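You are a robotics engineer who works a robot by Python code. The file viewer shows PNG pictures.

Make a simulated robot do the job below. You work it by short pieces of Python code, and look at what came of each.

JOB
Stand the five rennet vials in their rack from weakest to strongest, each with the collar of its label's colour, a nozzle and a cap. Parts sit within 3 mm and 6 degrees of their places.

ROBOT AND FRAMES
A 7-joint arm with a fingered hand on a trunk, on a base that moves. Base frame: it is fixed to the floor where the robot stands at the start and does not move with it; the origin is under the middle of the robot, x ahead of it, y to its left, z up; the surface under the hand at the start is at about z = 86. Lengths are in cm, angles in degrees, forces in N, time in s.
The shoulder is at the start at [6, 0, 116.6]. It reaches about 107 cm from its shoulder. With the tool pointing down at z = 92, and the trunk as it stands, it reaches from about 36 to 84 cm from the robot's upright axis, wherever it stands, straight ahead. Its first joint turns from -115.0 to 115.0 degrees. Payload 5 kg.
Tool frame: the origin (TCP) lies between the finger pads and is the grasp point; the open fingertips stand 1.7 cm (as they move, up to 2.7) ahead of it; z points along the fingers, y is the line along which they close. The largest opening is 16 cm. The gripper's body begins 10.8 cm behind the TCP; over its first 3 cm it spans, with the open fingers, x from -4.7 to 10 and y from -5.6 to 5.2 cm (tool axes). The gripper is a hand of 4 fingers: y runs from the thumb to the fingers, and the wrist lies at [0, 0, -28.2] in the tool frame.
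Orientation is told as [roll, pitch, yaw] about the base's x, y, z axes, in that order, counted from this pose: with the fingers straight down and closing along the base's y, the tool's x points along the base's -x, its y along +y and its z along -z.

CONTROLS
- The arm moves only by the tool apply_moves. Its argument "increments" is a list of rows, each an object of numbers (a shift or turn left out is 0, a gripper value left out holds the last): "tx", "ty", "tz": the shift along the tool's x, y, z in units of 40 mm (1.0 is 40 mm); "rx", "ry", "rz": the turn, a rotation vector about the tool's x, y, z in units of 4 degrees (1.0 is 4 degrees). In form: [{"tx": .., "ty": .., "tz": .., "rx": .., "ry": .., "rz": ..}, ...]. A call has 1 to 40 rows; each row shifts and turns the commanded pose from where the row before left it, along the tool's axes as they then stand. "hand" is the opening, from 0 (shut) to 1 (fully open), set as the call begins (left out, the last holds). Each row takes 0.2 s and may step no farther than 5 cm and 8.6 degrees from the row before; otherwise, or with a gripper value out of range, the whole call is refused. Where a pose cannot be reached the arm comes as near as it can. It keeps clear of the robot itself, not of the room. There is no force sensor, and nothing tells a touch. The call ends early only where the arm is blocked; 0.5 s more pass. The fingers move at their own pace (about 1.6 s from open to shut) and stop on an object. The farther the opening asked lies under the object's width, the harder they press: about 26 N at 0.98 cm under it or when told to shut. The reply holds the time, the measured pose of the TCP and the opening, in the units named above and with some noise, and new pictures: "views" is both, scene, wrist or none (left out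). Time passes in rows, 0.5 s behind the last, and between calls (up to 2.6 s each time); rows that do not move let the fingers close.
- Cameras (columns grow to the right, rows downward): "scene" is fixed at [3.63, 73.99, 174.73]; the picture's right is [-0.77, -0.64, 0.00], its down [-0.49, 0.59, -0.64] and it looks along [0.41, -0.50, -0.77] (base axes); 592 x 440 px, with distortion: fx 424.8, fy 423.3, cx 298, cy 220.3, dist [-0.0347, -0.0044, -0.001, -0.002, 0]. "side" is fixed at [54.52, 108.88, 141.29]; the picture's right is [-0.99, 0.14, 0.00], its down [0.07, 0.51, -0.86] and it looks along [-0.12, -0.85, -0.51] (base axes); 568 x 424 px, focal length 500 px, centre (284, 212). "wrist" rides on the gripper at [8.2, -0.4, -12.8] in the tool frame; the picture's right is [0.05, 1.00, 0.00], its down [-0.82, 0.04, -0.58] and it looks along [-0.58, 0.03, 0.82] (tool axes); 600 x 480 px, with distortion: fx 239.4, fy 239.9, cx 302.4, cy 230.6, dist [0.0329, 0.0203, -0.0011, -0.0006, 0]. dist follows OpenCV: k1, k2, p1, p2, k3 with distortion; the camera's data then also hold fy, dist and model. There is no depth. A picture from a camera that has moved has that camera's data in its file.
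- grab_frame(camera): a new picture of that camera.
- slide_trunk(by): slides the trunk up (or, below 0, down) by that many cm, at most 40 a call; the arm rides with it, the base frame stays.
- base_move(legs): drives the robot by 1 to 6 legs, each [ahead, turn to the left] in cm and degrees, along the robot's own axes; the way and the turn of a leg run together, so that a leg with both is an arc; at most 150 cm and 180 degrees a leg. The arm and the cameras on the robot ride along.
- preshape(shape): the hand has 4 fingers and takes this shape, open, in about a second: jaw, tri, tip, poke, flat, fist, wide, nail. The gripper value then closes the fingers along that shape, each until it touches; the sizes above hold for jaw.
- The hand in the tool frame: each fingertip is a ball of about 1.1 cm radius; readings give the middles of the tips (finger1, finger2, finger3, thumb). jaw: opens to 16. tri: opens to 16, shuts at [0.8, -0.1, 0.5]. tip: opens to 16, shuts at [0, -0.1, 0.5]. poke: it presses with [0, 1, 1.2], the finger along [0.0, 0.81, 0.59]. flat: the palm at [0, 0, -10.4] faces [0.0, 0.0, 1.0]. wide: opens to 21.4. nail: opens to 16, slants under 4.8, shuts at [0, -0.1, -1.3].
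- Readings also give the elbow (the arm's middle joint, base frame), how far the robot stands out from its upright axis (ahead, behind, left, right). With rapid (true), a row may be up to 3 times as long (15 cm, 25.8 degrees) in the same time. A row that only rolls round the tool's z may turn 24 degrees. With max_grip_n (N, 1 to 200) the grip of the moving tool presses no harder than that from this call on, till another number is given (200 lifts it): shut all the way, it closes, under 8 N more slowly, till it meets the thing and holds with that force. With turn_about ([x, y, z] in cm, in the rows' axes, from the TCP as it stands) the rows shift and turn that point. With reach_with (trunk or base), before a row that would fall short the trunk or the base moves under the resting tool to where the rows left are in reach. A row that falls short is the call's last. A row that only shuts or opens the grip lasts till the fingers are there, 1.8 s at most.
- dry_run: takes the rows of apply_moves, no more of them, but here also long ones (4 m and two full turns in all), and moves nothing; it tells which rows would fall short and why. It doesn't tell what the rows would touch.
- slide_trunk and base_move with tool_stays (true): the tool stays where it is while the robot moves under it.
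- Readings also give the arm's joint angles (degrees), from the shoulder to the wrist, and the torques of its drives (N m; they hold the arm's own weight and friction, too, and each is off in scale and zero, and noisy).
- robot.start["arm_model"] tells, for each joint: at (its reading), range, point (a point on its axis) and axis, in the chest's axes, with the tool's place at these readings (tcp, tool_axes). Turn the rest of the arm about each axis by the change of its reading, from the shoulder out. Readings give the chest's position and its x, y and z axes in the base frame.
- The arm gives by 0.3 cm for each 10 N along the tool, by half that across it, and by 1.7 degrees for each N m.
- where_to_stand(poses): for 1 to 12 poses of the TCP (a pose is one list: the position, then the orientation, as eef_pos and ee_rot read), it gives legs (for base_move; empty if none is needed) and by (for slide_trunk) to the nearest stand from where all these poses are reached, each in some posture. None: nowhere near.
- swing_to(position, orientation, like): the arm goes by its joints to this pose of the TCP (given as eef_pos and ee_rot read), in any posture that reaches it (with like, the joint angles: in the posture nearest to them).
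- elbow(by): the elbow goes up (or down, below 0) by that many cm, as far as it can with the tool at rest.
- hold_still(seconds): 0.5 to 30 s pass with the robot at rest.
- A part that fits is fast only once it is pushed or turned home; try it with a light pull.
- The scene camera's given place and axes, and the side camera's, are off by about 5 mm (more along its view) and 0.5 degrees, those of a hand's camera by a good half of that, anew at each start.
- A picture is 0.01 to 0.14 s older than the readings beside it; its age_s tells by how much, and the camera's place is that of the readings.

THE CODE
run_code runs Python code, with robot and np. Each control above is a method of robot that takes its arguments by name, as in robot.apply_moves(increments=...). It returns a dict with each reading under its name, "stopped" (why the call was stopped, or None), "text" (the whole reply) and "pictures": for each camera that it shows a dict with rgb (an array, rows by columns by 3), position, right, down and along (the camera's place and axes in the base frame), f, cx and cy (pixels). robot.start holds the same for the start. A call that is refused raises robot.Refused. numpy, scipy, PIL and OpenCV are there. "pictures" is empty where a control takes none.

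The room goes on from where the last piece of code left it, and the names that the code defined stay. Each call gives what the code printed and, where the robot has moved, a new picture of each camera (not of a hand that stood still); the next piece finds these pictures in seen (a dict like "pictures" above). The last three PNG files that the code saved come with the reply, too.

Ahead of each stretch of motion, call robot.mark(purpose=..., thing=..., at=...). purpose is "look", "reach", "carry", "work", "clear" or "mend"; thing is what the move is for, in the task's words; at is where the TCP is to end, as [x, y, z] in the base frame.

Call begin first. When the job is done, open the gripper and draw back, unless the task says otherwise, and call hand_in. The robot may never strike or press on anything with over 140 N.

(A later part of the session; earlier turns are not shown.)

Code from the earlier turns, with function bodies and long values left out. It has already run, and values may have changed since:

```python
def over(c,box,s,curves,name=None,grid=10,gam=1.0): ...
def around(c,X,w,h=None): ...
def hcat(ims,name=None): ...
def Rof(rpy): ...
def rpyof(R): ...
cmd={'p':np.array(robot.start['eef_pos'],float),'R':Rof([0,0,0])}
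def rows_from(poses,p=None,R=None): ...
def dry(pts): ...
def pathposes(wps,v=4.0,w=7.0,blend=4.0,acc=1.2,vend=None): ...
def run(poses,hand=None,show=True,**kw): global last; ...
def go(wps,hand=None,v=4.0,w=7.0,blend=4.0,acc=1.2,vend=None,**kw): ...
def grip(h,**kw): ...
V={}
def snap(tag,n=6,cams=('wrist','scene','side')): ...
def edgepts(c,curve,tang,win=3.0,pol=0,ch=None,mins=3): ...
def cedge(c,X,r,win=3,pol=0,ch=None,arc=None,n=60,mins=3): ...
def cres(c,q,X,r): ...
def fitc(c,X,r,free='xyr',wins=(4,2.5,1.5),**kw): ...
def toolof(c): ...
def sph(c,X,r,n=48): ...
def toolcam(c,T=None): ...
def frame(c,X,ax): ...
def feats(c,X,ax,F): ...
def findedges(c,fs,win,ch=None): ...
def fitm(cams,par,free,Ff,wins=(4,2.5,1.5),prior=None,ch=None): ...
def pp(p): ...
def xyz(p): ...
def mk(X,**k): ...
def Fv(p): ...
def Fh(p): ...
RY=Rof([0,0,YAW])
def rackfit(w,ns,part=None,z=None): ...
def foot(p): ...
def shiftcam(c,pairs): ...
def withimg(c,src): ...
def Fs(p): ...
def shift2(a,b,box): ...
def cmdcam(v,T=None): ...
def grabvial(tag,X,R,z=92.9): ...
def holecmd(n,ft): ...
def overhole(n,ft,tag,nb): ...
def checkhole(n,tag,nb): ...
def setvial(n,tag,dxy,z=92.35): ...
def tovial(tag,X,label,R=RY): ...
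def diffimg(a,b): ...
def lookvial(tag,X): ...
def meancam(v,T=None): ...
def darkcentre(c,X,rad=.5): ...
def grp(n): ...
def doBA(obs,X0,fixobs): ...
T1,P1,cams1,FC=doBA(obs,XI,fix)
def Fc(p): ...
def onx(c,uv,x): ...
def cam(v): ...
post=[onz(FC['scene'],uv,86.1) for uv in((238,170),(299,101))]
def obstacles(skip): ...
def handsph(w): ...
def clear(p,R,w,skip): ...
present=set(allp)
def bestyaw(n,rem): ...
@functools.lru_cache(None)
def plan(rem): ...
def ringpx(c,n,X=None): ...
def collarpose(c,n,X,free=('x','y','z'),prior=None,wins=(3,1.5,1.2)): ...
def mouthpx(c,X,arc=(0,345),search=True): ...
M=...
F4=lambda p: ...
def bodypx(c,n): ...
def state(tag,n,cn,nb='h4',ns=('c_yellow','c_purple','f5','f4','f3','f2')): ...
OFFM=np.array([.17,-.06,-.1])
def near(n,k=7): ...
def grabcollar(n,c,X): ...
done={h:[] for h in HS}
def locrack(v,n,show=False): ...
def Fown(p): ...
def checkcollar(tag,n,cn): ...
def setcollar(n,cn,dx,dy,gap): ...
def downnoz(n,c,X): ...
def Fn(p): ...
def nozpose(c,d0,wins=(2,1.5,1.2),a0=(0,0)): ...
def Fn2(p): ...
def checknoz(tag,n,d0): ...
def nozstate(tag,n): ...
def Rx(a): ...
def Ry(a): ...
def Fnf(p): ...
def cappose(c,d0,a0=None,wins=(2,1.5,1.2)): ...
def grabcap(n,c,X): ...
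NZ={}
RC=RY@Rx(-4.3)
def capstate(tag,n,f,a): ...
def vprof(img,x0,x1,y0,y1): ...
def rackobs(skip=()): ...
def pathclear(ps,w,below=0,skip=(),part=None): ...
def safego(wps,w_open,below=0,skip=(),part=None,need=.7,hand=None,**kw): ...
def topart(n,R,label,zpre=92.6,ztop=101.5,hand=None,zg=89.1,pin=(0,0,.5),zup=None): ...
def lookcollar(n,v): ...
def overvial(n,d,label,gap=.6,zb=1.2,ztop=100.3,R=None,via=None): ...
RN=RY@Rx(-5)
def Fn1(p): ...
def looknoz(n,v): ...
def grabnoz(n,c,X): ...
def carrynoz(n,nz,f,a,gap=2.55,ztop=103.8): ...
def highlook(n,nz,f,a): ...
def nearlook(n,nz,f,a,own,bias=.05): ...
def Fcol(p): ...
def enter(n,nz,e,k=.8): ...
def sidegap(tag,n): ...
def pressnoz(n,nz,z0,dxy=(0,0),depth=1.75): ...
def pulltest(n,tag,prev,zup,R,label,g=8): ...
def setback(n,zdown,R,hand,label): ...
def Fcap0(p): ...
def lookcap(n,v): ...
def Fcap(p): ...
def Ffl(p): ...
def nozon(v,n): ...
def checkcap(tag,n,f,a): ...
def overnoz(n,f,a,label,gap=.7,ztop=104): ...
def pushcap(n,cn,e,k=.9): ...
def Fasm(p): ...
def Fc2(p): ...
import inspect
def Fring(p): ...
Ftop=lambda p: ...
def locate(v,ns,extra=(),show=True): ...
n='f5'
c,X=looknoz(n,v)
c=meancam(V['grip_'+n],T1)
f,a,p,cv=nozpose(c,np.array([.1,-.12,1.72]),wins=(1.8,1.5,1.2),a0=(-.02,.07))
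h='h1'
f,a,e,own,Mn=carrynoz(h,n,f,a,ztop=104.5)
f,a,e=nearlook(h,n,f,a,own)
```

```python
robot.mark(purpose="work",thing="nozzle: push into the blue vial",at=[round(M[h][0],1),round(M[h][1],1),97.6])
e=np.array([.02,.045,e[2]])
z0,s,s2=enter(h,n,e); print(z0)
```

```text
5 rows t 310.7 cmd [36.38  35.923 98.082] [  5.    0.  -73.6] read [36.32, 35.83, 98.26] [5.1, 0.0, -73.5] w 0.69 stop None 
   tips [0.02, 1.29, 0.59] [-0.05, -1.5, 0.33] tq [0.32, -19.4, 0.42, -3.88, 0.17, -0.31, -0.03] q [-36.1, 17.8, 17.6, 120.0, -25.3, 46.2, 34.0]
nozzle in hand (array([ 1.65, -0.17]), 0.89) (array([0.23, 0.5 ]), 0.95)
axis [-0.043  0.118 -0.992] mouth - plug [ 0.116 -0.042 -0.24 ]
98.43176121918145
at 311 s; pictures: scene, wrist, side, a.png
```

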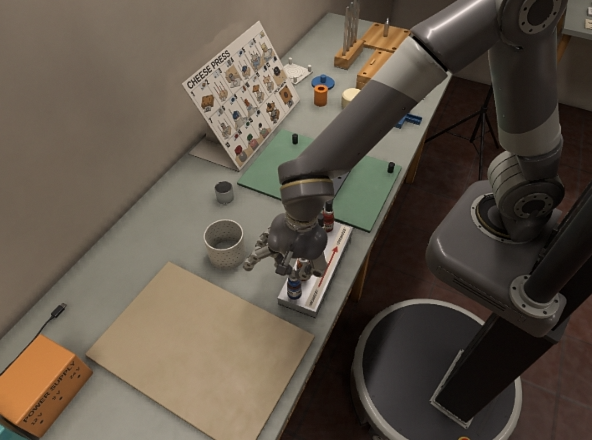

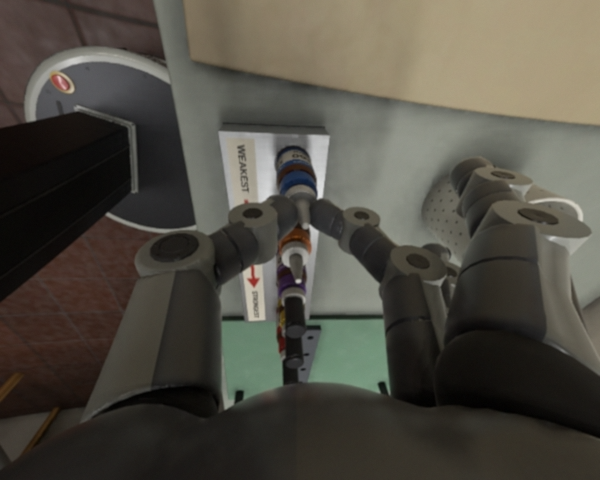

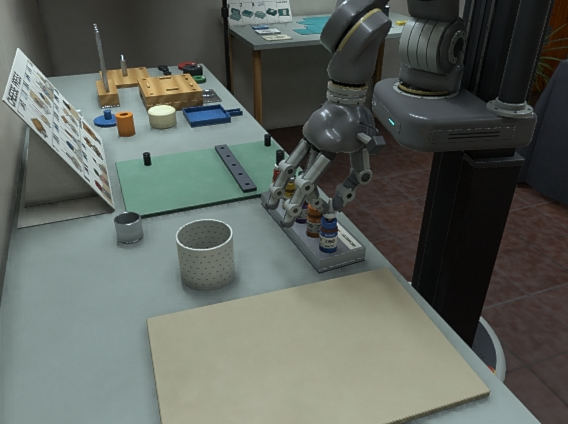

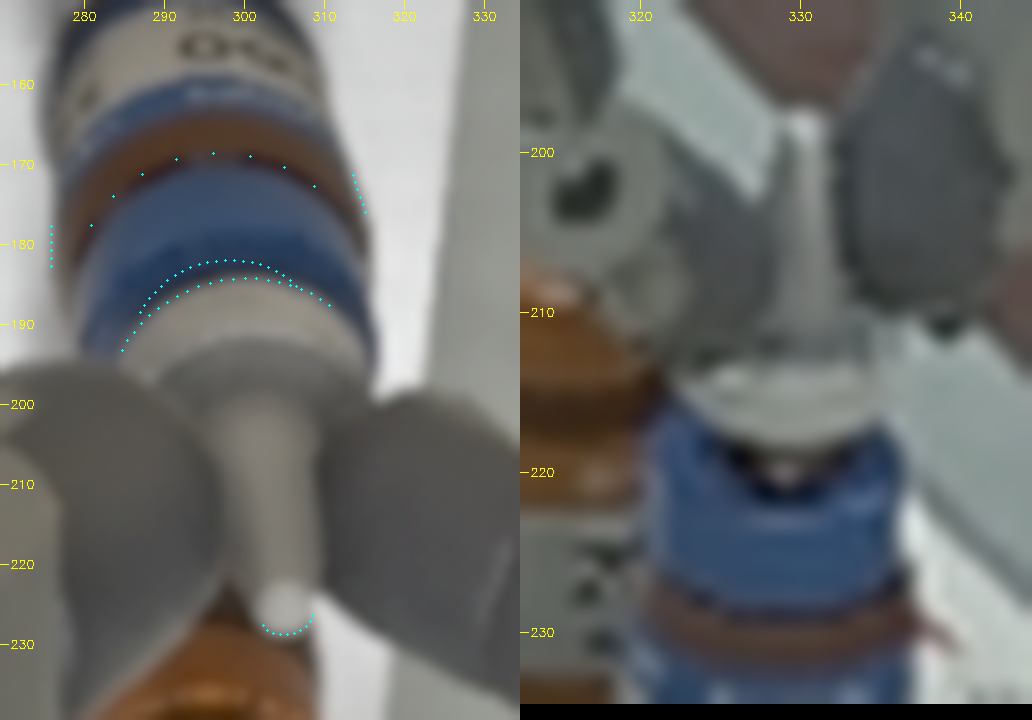

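```python
pressnoz(h,n,z0,(0,-.04),depth=1.72)
v=V['pr_'+n]; c=meancam(v,T1); f_,a_,p,cv=nozpose(c,np.array([0,-.03,1.88]),wins=(3,1.5,1.2),a0=(-.08,.13)); print(c['tp'],f_,RY.T@c['tR']@a_,p['res'])
```

```text
7 rows t 312.3 cmd [36.341 35.911 96.712] [  5.    0.  -73.6] read [36.23, 35.93, 97.6] [5.4, 0.0, -73.6] w 0.84 stop None 
   tips [0.02, 1.29, 0.59] [-0.05, -1.5, 0.33] tq [-1.71, -12.93, 0.56, -1.13, 0.46, -0.27, 0.03] q [-36.6, 18.6, 17.3, 120.3, -25.6, 44.7, 35.4]
read-cmd z 0.89 [ 49.  48.  77.  91. 100.  97. 100.  74.  33.  63.]
[36.206 35.889 97.233] [-0.079 -0.079  1.875] [-0.052  0.04  -0.998] 0.06867066601959039
at 312 s; pictures: scene, wrist, side, a.png
```

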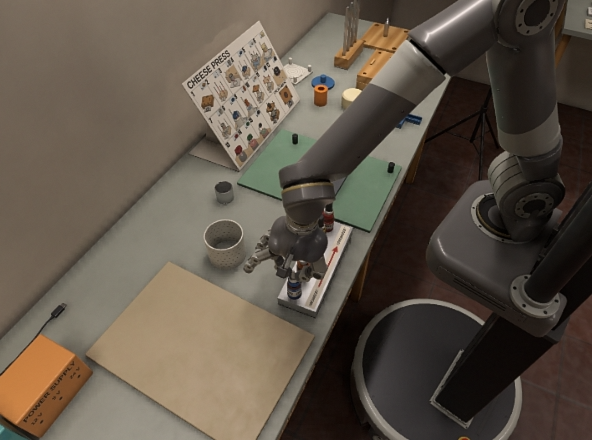

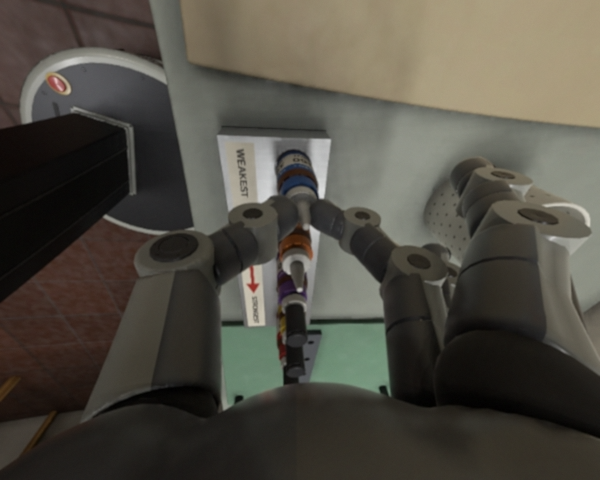

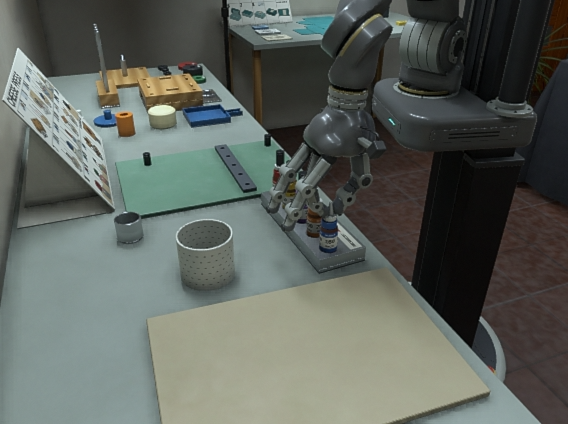

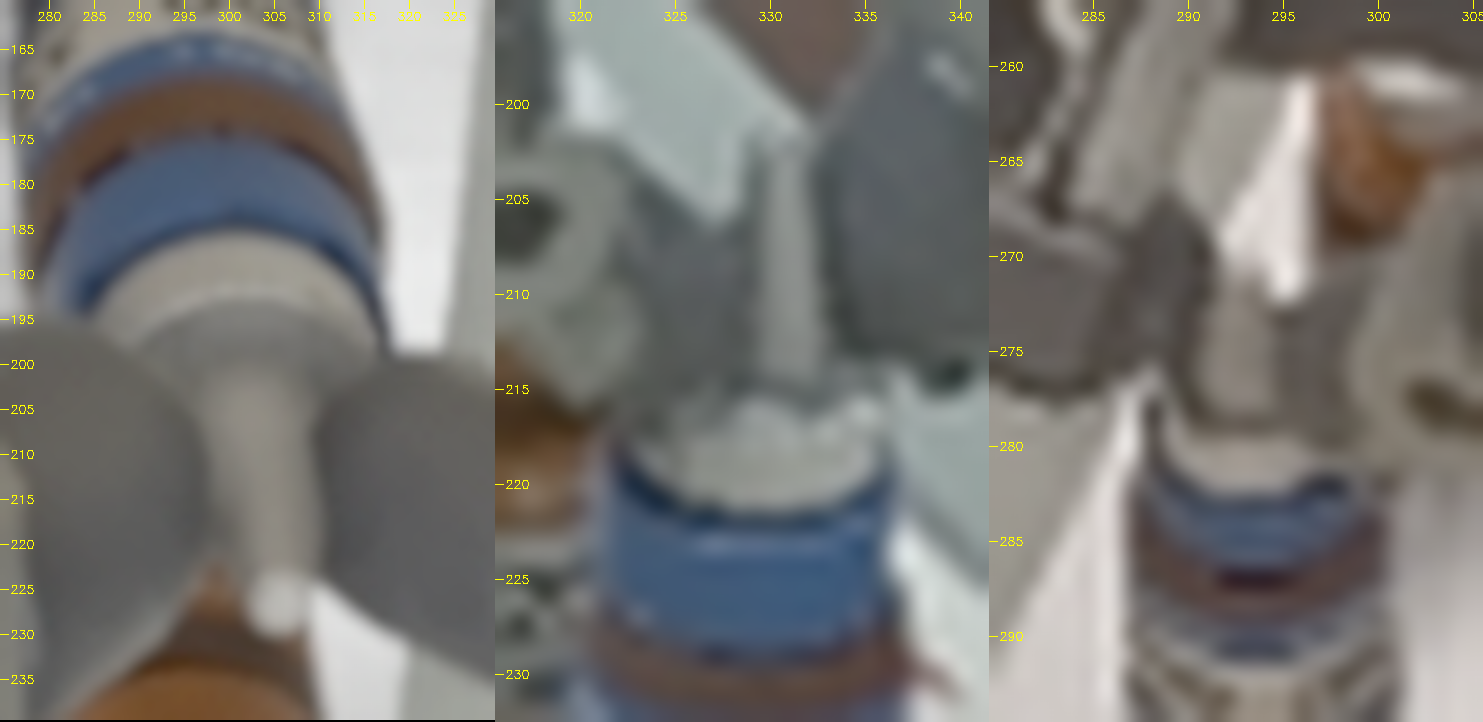

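```python
ok=pulltest(h,'pull_'+n,'pr_'+n,98.1,RN,'nozzle'); print(ok)
ims=[over(withimg(FC['side'],V[t_]['side']),around(FC['side'],M[h]-[0,0,1],18,30),11,[],gam=.7) for t_ in('pr_'+n,'pull_'+n)]
if ok:
    setback(h,97.55,RN,3.3,'nozzle in the blue vial'); v=snap('rel_'+n); done[h].append('nozzle'); NZ[h]=nozon(v,h)
    ims.append(over(v['wrist'],(270,150,335,240),7,[],gam=.7))
hcat(ims,'a.png')
```

```text
5 rows t 313.4 cmd [36.33 35.95 98.1 ] [  5.    0.  -73.6] read [35.91, 35.89, 98.2] [5.1, -0.2, -73.5] w 0.68 stop None 
   tips [0.02, 1.29, 0.59] [0.04, -1.62, 0.41] tq [-0.19, -21.61, 0.53, -5.49, 0.15, -0.26, -0.02] q [-36.3, 17.8, 17.6, 120.2, -25.3, 45.9, 34.4]
vial: side (array([ 0.96, -1.85]), 0.92) scene (array([ 0.78, -0.61]), 0.89) in wrist (array([-0.48, -1.44]), 0.96)
True
3 rows t 314.4 cmd [36.33 35.95 97.55] [  5.    0.  -73.6] read [36.08, 35.86, 97.75] [5.1, -0.1, -73.5] w 0.68 stop None 
   tips [0.02, 1.29, 0.59] [0.04, -1.62, 0.41] tq [-1.07, -20.68, 0.52, -4.86, 0.08, -0.27, 0.04] q [-36.3, 18.3, 17.4, 120.4, -25.4, 45.2, 34.8]
1 rows t 315.9 cmd [36.33 35.95 97.55] [  5.    0.  -73.6] read [35.95, 35.7, 97.6] [5.1, -0.2, -73.5] w 3.26 stop None 
   tips [0.05, 2.66, 0.72] [-0.01, -2.91, 0.4] tq [-0.46, -21.68, 0.49, -4.97, 0.12, -0.34, -0.01] q [-36.4, 18.4, 17.4, 120.4, -25.4, 45.1, 34.9]
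nozzle x=36.117 y=35.861 z=95.850 res=0.076 n=26.000 vs hole [-0.022 -0.046 -6.914]
at 316 s; pictures: scene, wrist, side, a.png
```

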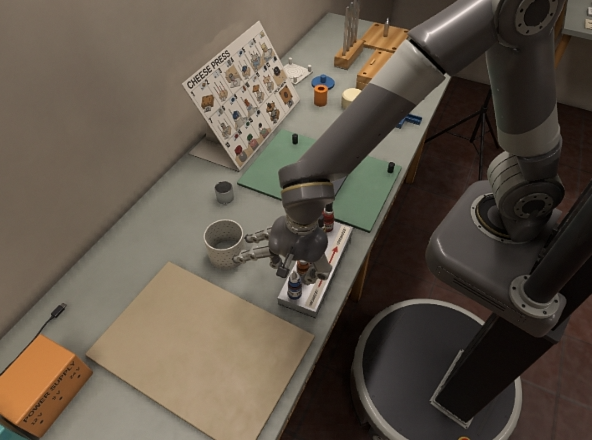

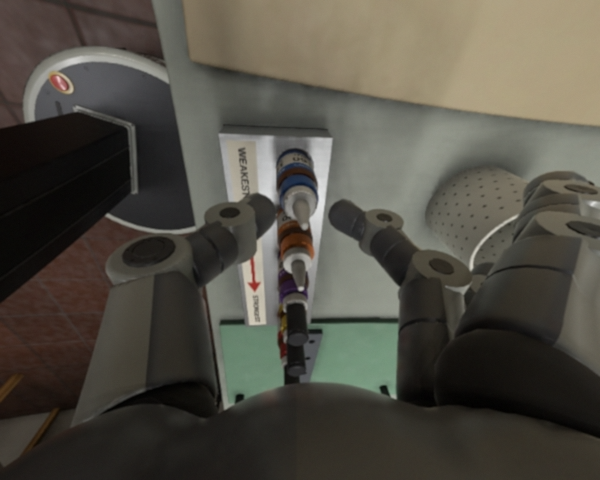

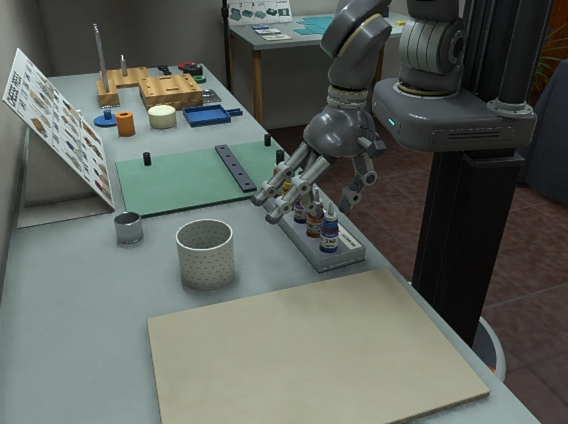

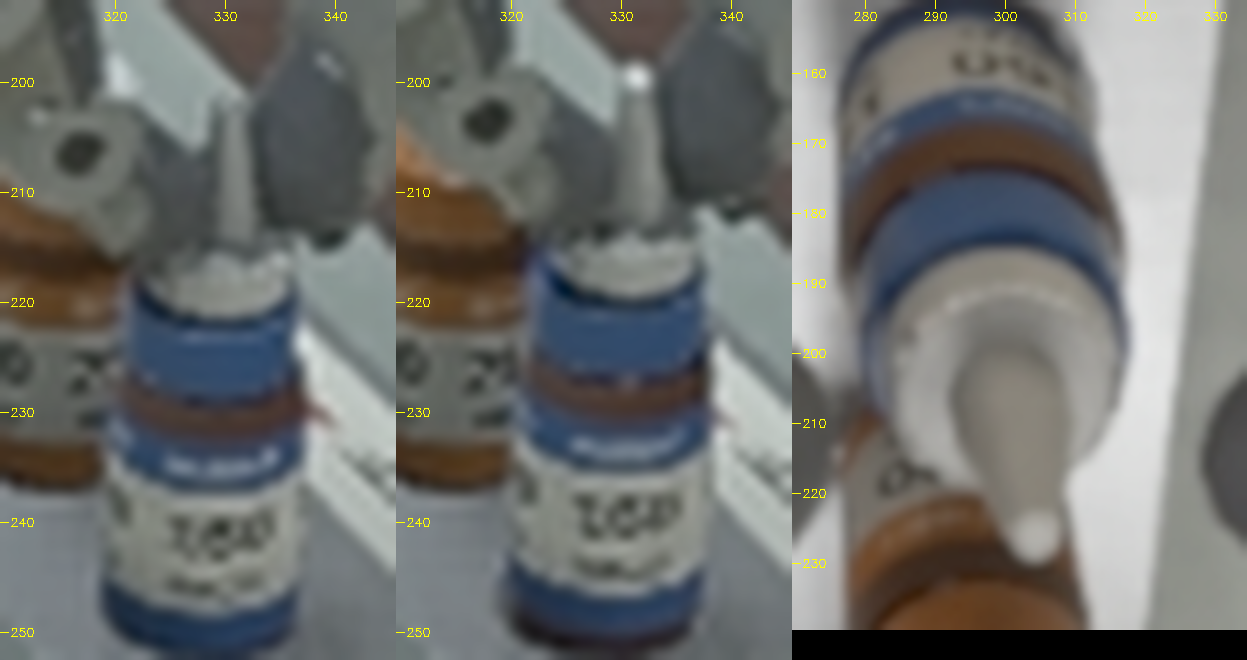

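```python
sv=dict(cmd)
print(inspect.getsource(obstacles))
for nn in ['capE','capA']:
    X=P1[nn]; out=[]
    for yaw in [-150,-140,-130,-120,-110,-100,-90,-73.6,-60,-50,-40,-30,-20,-10,0,10]:
        R=Rof([0,0,yaw])@Rx(-4.3); p=np.r_[X[:2],90.05]; cmd['p'],cmd['R']=p,R
        out.append((yaw,round(float(pathclear([(p,R)],3.3,0,(),nn).min()),1)))
    print(nn,out)
cmd.update(sv)
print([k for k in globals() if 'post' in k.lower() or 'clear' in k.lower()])
```

```text
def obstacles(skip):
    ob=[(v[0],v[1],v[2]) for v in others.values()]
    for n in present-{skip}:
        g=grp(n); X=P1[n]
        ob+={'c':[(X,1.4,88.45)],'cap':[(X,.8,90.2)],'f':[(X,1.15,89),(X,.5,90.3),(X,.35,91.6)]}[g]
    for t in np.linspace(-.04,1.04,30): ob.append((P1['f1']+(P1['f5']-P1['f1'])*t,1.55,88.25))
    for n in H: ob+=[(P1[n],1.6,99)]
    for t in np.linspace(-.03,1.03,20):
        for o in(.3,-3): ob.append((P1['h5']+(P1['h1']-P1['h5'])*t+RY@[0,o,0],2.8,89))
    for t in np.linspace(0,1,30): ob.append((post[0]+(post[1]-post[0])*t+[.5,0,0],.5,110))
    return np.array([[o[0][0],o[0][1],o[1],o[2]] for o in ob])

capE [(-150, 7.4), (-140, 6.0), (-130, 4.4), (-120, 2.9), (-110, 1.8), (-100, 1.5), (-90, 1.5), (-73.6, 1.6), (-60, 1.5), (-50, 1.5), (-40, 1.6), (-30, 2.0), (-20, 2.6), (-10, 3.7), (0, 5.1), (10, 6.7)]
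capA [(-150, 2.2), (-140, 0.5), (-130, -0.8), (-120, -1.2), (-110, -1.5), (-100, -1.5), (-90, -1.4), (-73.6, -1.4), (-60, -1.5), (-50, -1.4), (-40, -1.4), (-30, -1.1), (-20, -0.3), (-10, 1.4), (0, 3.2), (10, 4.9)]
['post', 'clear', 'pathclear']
at 316 s; pictures: none, as the robot has not moved
```

```python
n='capE'
X=P1[n]; R=RC; t=(X-R@np.array([0,0,.5]))*[1,1,0]+OFFM
wps=[(np.r_[cmd['p'][:2],104.5],cmd['R']),(t+[0,0,102.5],R),(t+[0,0,93.4],R)]
ps=pathposes(wps,blend=[2.5,6],w=8,vend=.8); cl=pathclear(ps,3.3,0,(),n); print(len(ps),cl.round(1)[1::2])
dr=robot.dry_run(increments=rows_from(ps))['text']; print(dr[:300])
if cl[4:].min()>1 and dr.startswith('every'):
    robot.mark(purpose="reach",thing="cap",at=[round(X[0],1),round(X[1],1),90.1])
    run(ps); v=snap('pre_'+n); c,X=lookcap(n,v)
```

```text
21 [ 1.   1.   2.6  4.5  4.1  3.6  3.5  3.4  3.1  4.3  6.9  9.  11.9 14.3 14.2 13.4 10.9  8.3  6.4  5.2  4.8]
every row is in reach
fingertips at the last pose, as now bent (base frame): [[52.2, -9.6, 95.8], [43.9, -15.2, 92.9], [53.9, -15.4, 95.8], [38.6, -16.8, 92.8]]
21 rows t 320.5 cmd [ 41.594 -15.745  93.3  ] [  4.3   0.  -73.6] read [41.29, -15.82, 93.54] [4.3, -0.2, -73.6] w 3.21 stop None 
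   tips [0.01, 2.67, 0.56] [-0.01, -2.91, 0.4] tq [-0.42, -18.64, -1.54, -3.72, 0.34, -0.28, 0.04] q [5.9, 15.4, -21.8, 134.5, 9.0, 33.6, -67.1]
tool (readings only) [ 41.427 -15.854  93.347] [  4.336  -0.122 -73.603]
x=41.354 y=-15.688 z=90.159 res=0.379 n=44.000 moved [-0.11 -0.01  0.  ] [ 0.187 -0.264  3.176]
at 321 s; pictures: scene, wrist, side, a.png
```

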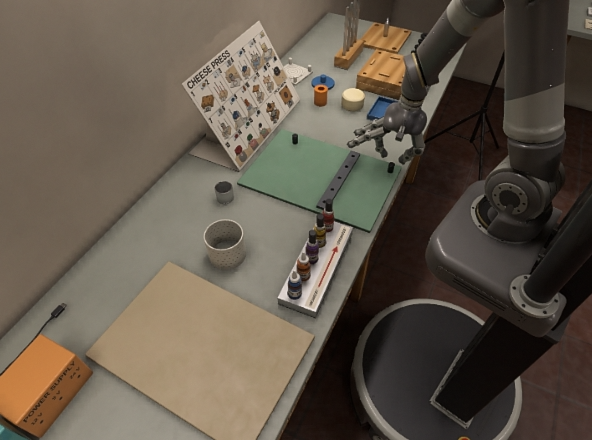

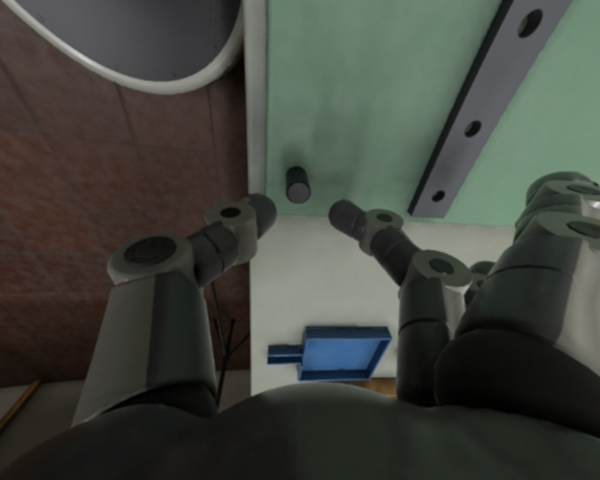

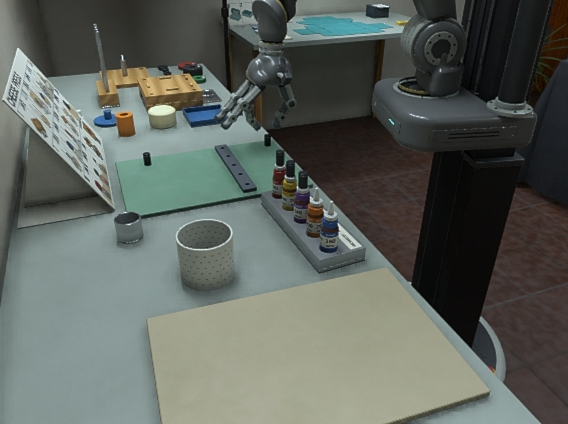

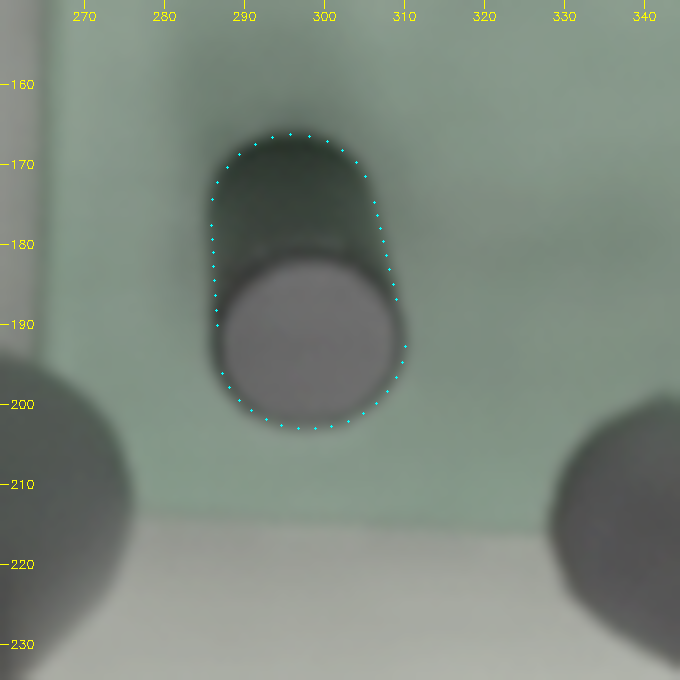

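```python
c=dict(c); c['tp']=c['tp']+RY@[.08,0,0]
f,a=grabcap(n,c,X)
```

```text
6 rows t 322.1 cmd [ 41.527 -15.661  90.013] [  4.3   0.  -73.6] read [41.31, -15.73, 90.18] [4.3, -0.1, -73.6] w 3.21 stop None 
   tips [0.01, 2.67, 0.56] [-0.01, -2.91, 0.4] tq [-0.09, -19.51, -1.47, -2.93, 0.35, -0.31, -0.04] q [9.1, 19.9, -18.4, 135.2, 15.4, 27.8, -70.2]
tool (readings only) [ 41.378 -15.743  90.065] [  4.374  -0.082 -73.613]
before [ 0.054  0.088 -0.089] [-0.026  0.088 -0.996] 0.13
4 rows t 324.2 cmd [ 41.527 -15.661  90.013] [  4.3   0.  -73.6] read [41.31, -15.73, 90.18] [4.3, -0.2, -73.6] w 1.49 stop None 
   tips [0.03, 1.6, 0.56] [-0.01, -1.9, 0.34] tq [-0.54, -19.48, -1.56, -2.99, 0.28, -0.15, 0.01] q [9.1, 19.9, -18.4, 135.3, 15.4, 27.8, -70.2]
tool (readings only) [ 41.38  -15.743  90.065] [  4.377  -0.12  -73.609]
held [-0.04   0.069 -0.089] [-0.043  0.093 -0.995] 0.15 mouth [ 0.09  -0.211  2.895]
at 324 s; pictures: scene, wrist, side, a.png
```

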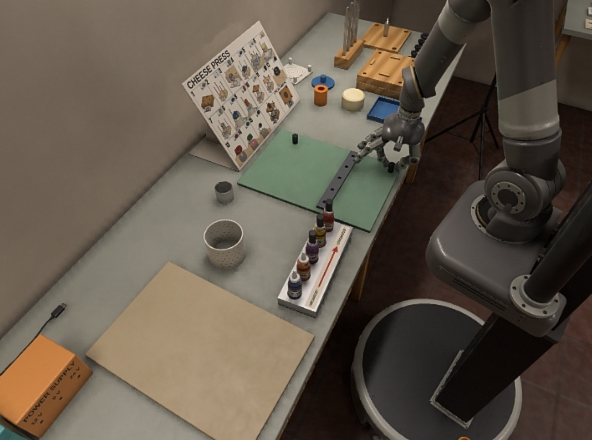

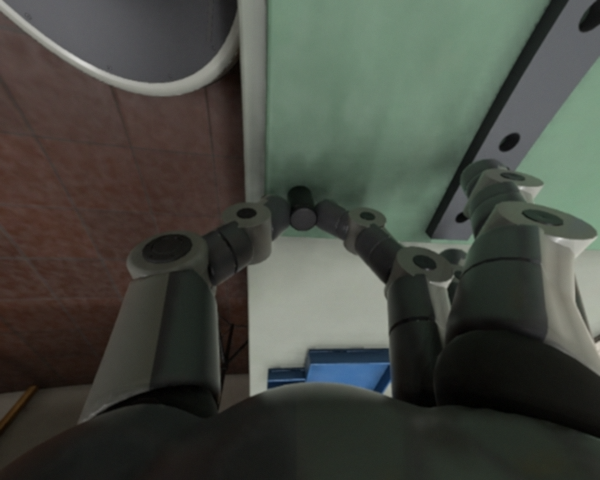

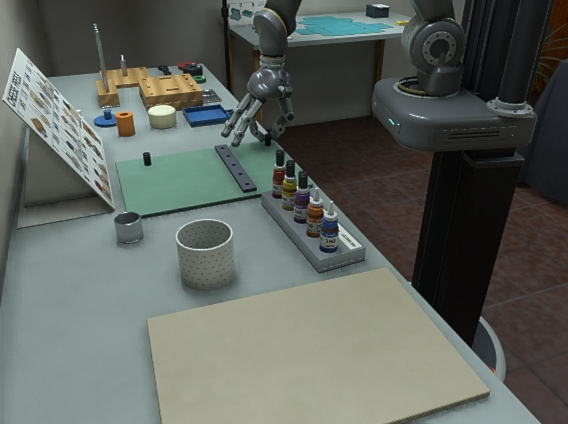

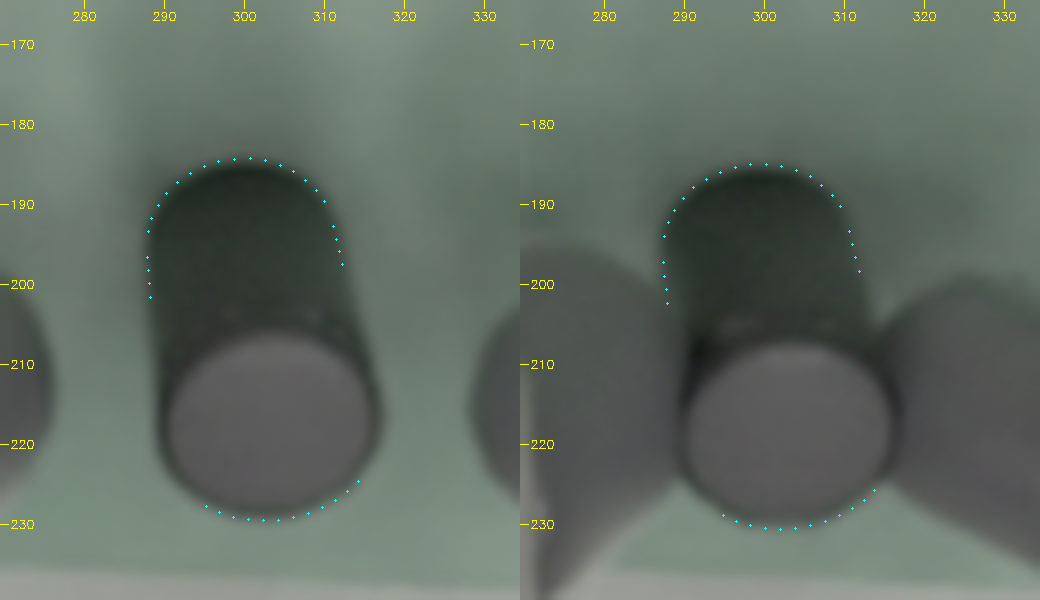

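```python
present.discard(n); h='h2'
overnoz(h,f,a,'cap to the orange vial',ztop=104.3)
c,f,a,e=checkcap('nr_'+n,h,f,a)
```

```text
clearance 2.6 [ 2.2  3.9  6.8 10.6 14.  15.6 15.8 13.2 10.4  8.2  5.5  3.4  3.5  2.7  2.7  2.6  3.3  3.9  3.7  3.4  3.3]
21 rows t 328.9 cmd [ 37.763  30.662 101.923] [  4.3   0.  -73.6] read [37.43, 30.41, 101.96] [4.3, -0.2, -73.6] w 1.49 stop None 
   tips [0.03, 1.6, 0.56] [-0.01, -1.9, 0.34] tq [-0.97, -18.18, 0.21, -5.72, 0.05, -0.44, 0.07] q [-31.3, 10.2, 15.5, 123.2, -20.8, 50.7, 22.0]
cap [-0.014  0.114 -0.086] [-0.026  0.102 -0.994] 0.12 level axis [-0.024  0.027 -0.999] | nozzle moved [-0.008  0.043  0.   ] 0.08 | tip - cap mouth (level) [0.211 0.196 0.653]
at 329 s; pictures: scene, wrist, side, a.png
```

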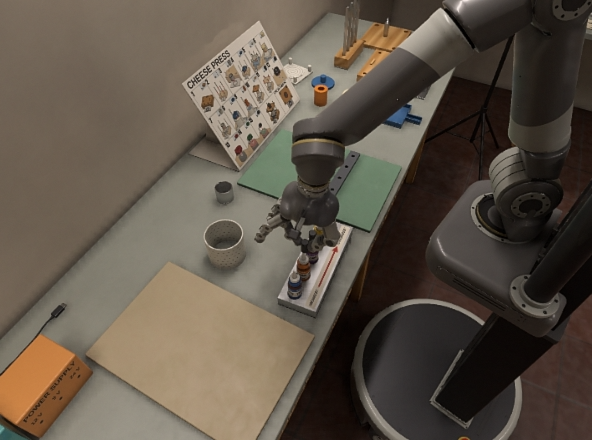

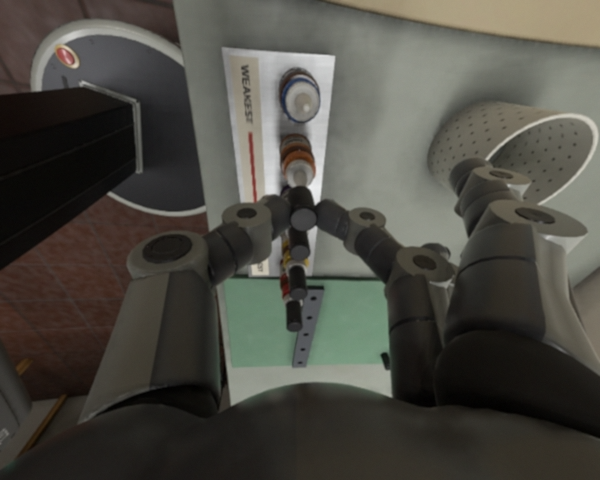

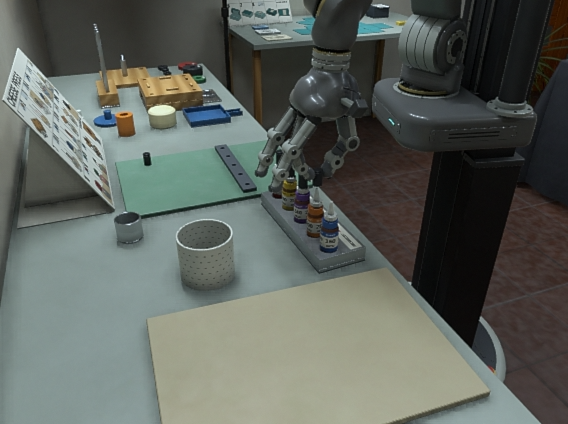

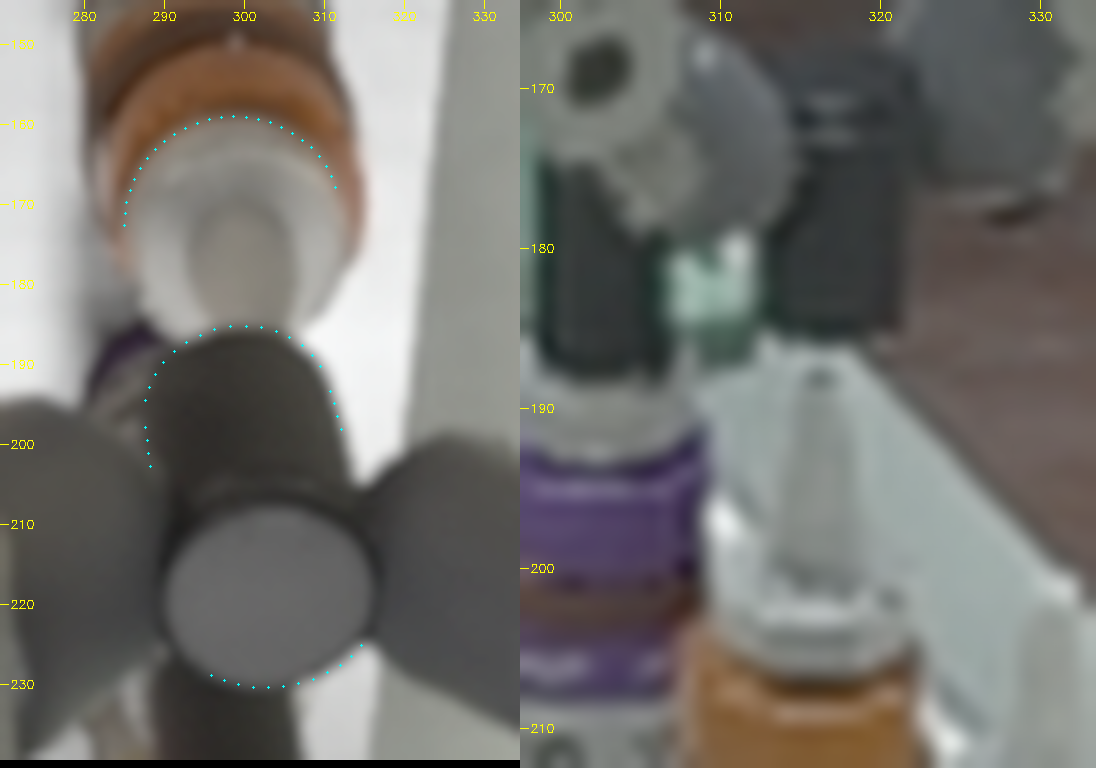

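```python
z0=pushcap(h,n,e,k=.72); print(z0)
```

```text
8 rows t 330.8 cmd [37.855 30.847 98.92 ] [  4.3   0.  -73.6] read [37.65, 30.77, 99.02] [4.3, -0.2, -73.6] w 1.37 stop None 
   tips [0.03, 1.6, 0.56] [-0.01, -1.9, 0.34] tq [-0.49, -18.78, -0.12, -4.49, 0.11, -0.24, 0.03] q [-31.9, 13.6, 15.1, 124.3, -21.3, 45.6, 25.3]
cap in hand (array([0.01, 0.35]), 0.99)
6 rows t 332.3 cmd [37.855 30.847 97.77 ] [  4.3   0.  -73.6] read [37.75, 30.68, 98.74] [4.7, -0.1, -73.7] w 1.56 stop None 
   tips [0.01, 1.59, 0.49] [-0.04, -1.7, 0.19] tq [-0.23, -9.33, -0.66, -0.2, 0.16, -0.31, 0.06] q [-32.0, 14.1, 15.0, 124.4, -21.3, 44.7, 25.8]
read-cmd z 0.97 [ 19.  11.  56. 140.  92.  81.  82.  46.  26.  74.] cap in hand (array([1.23, 2.41]), 0.98)
101.2698034858229
at 332 s; pictures: scene, wrist, side, a.png
```

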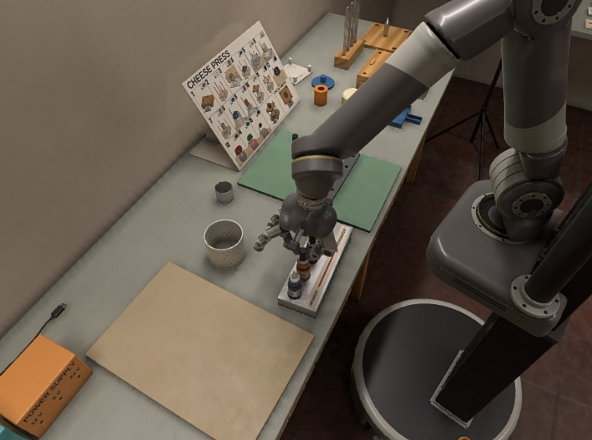

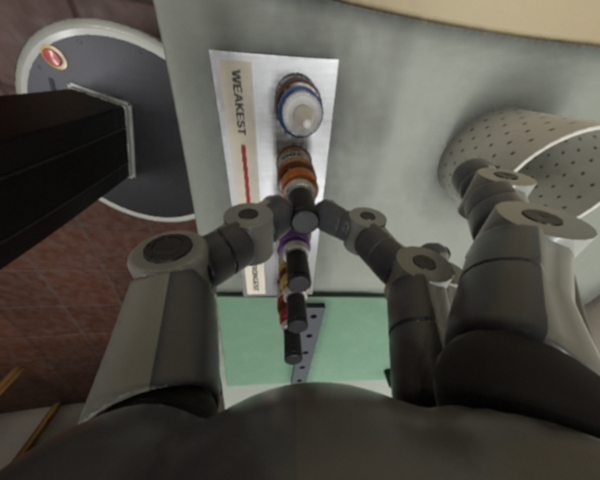

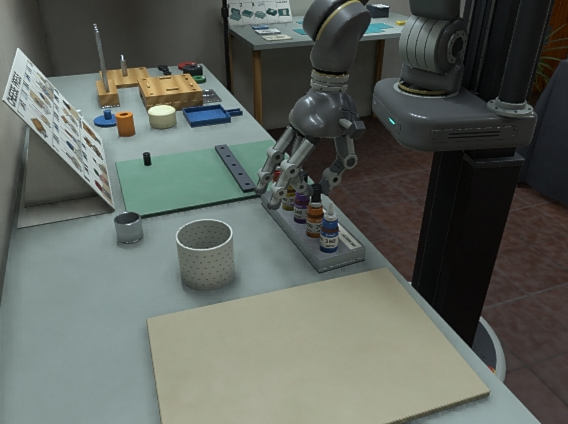

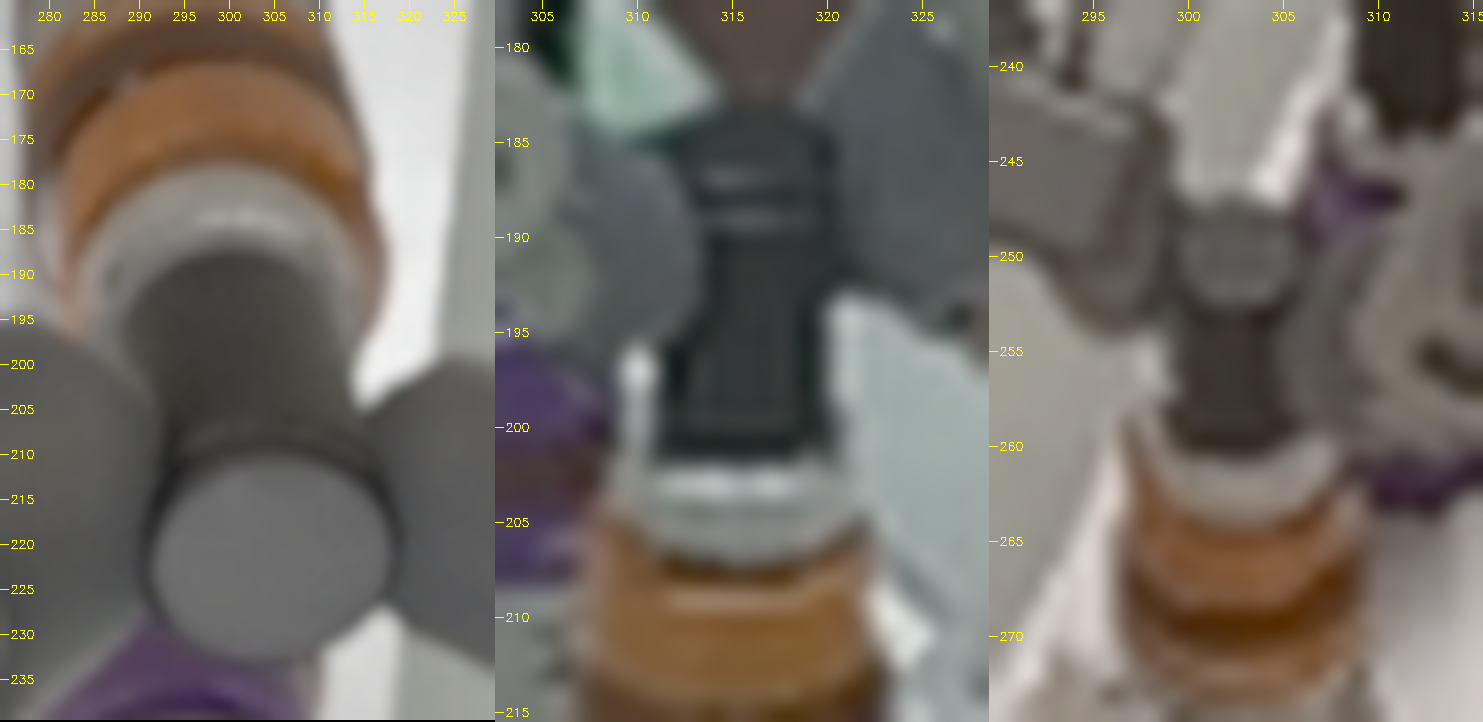

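```python
ok=pulltest(h,'pull_'+n,'pr_'+n,99.35,RC,'cap',g=10); print(ok)
ims=[over(withimg(FC['side'],V[t_]['side']),around(FC['side'],M[h],18,32),10,[],gam=.7) for t_ in('pr_'+n,'pull_'+n)]
if ok:
    setback(h,98.75,RC,3.4,'cap on the orange vial'); v=snap('rel_'+n); done[h].append('cap')
    ims.append(over(v['wrist'],(270,150,335,240),7,[],gam=.7))
hcat(ims,'a.png')
```

```text
5 rows t 333.6 cmd [37.844 30.886 99.35 ] [  4.3   0.  -73.6] read [37.68, 30.79, 99.39] [4.4, -0.3, -73.5] w 1.47 stop None 
   tips [0.03, 1.6, 0.61] [0.07, -1.75, 0.29] tq [-0.26, -19.78, 0.02, -5.52, 0.12, -0.26, 0.03] q [-31.8, 13.3, 15.1, 123.9, -21.2, 46.4, 24.7]
vial: side (array([-0.16, -2.17]), 0.97) scene (array([-0.19, -1.3 ]), 0.81) in wrist (array([ 0.53, -1.3 ]), 0.92)
True
3 rows t 334.7 cmd [37.844 30.886 98.75 ] [  4.3   0.  -73.6] read [37.55, 30.73, 98.87] [4.5, -0.2, -73.5] w 1.39 stop None 
   tips [0.03, 1.6, 0.61] [0.07, -1.75, 0.29] tq [-0.44, -18.09, -0.2, -3.83, 0.2, -0.15, -0.04] q [-31.9, 13.8, 15.0, 124.3, -21.3, 45.4, 25.4]
1 rows t 336.2 cmd [37.844 30.886 98.75 ] [  4.3   0.  -73.6] read [37.61, 30.64, 98.75] [4.4, -0.3, -73.5] w 3.43 stop None 
   tips [-0.07, 2.63, 0.57] [0.0, -2.88, 0.4] tq [-0.44, -19.98, 0.19, -5.1, 0.15, -0.37, 0.0] q [-31.9, 13.9, 15.0, 124.4, -21.3, 45.2, 25.5]
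at 336 s; pictures: scene, wrist, side, a.png
```

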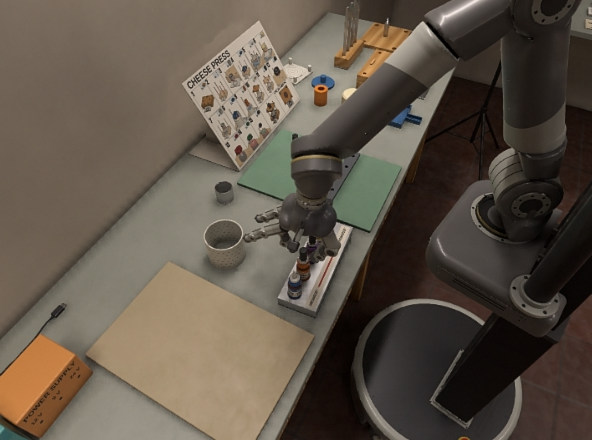

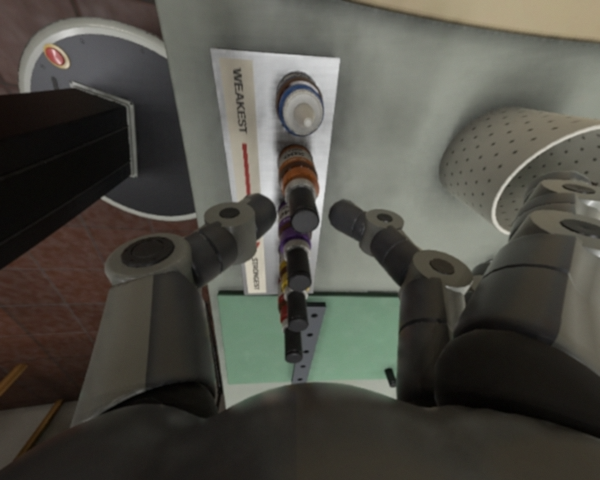

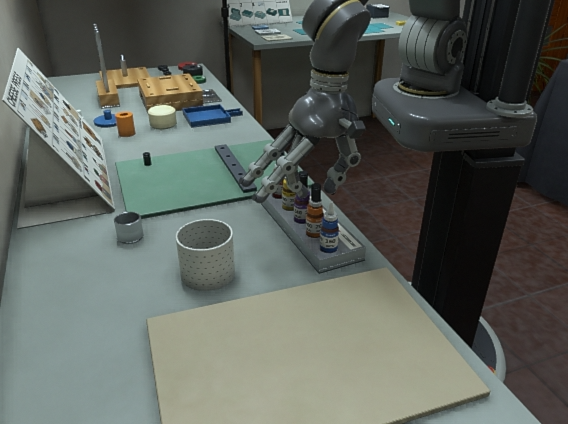

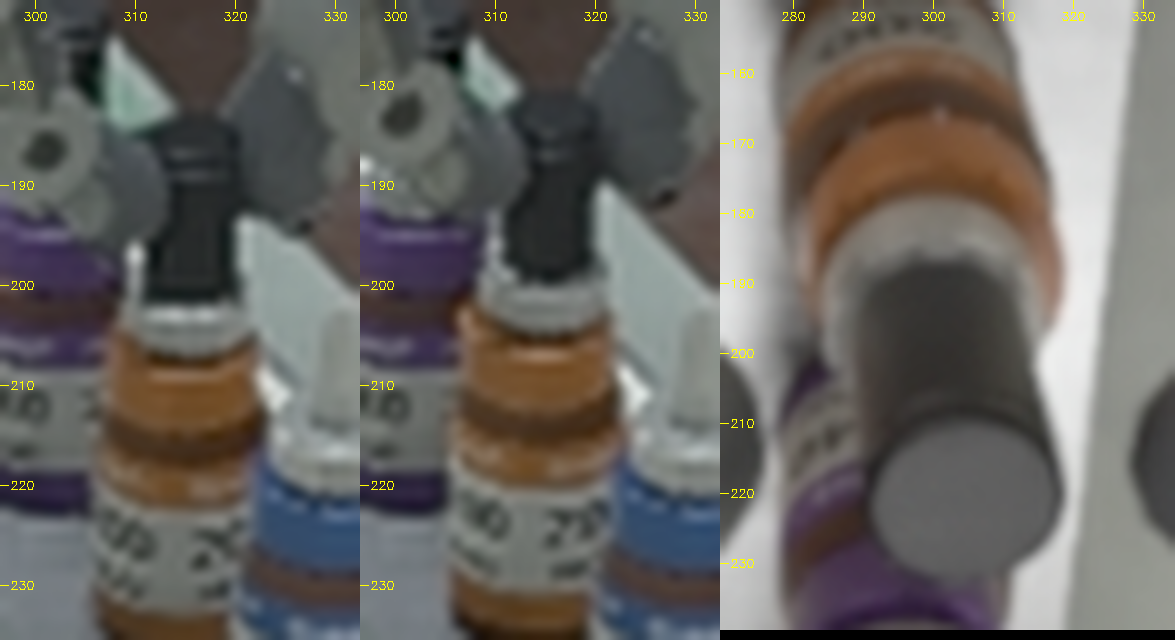

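```python
n='capA'; print(post)
X=P1[n]; R=Rof([0,0,-2])@Rx(-4.3); t=(X-R@np.array([0,0,.5]))*[1,1,0]+OFFM
wps=[(np.r_[cmd['p'][:2],104.5],cmd['R']),(np.r_[t[:2]+[-3,3],102],R),(t+[0,0,96.5],R),(t+[0,0,93.4],R)]
wps=[(np.r_[cmd['p'][:2],104.5],cmd['R']),(t+[0,0,102.5],R),(t+[0,0,93.4],R)]
ps=pathposes(wps,blend=[2.5,6],w=8,vend=.8); cl=pathclear(ps,3.4,0,(),n); print(len(ps),cl.round(1)[1::2])
dr=robot.dry_run(increments=rows_from(ps))['text']; print(dr[:300])
if cl[4:].min()>1.5 and dr.startswith('every'):
    robot.mark(purpose="reach",thing="cap",at=[round(X[0],1),round(X[1],1),90.1])
    run(ps); v=snap('pre_'+n); c,X=lookcap(n,v)
```

```text
[array([77.972, 12.424, 86.1  ]), array([ 86.654, -27.597,  86.1  ])]
21 [ 0.5  1.1  3.3  3.6  3.4  3.3  4.1  5.5  8.4 12.  10.4  8.2  6.2  5.   4.   4.2  3.   2.7  2.7  2.7  2.7]
every row is in reach
fingertips at the last pose, as now bent (base frame): [[69.6, 4.3, 95.9], [72.2, -5.4, 93.1], [75.6, 4.1, 95.8], [72.0, -10.9, 92.9]]
21 rows t 340.8 cmd [72.396 -7.818 93.3  ] [ 4.3  0.  -2. ] read [72.15, -8.08, 93.44] [4.3, 0.0, -2.0] w 3.43 stop None 
   tips [-0.07, 2.63, 0.57] [0.0, -2.88, 0.4] tq [-0.34, -36.97, 1.2, -5.85, 0.44, -0.07, 0.05] q [14.5, 48.7, 9.5, 74.0, -22.1, 68.3, -113.0]
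tool (readings only) [72.267 -8.021 93.354] [ 4.315  0.027 -2.038]
x=72.266 y=-7.724 z=90.159 res=0.275 n=44.000 moved [ 0.04 -0.    0.  ] [0.01  0.055 3.208]
at 341 s; pictures: scene, wrist, side, a.png
```

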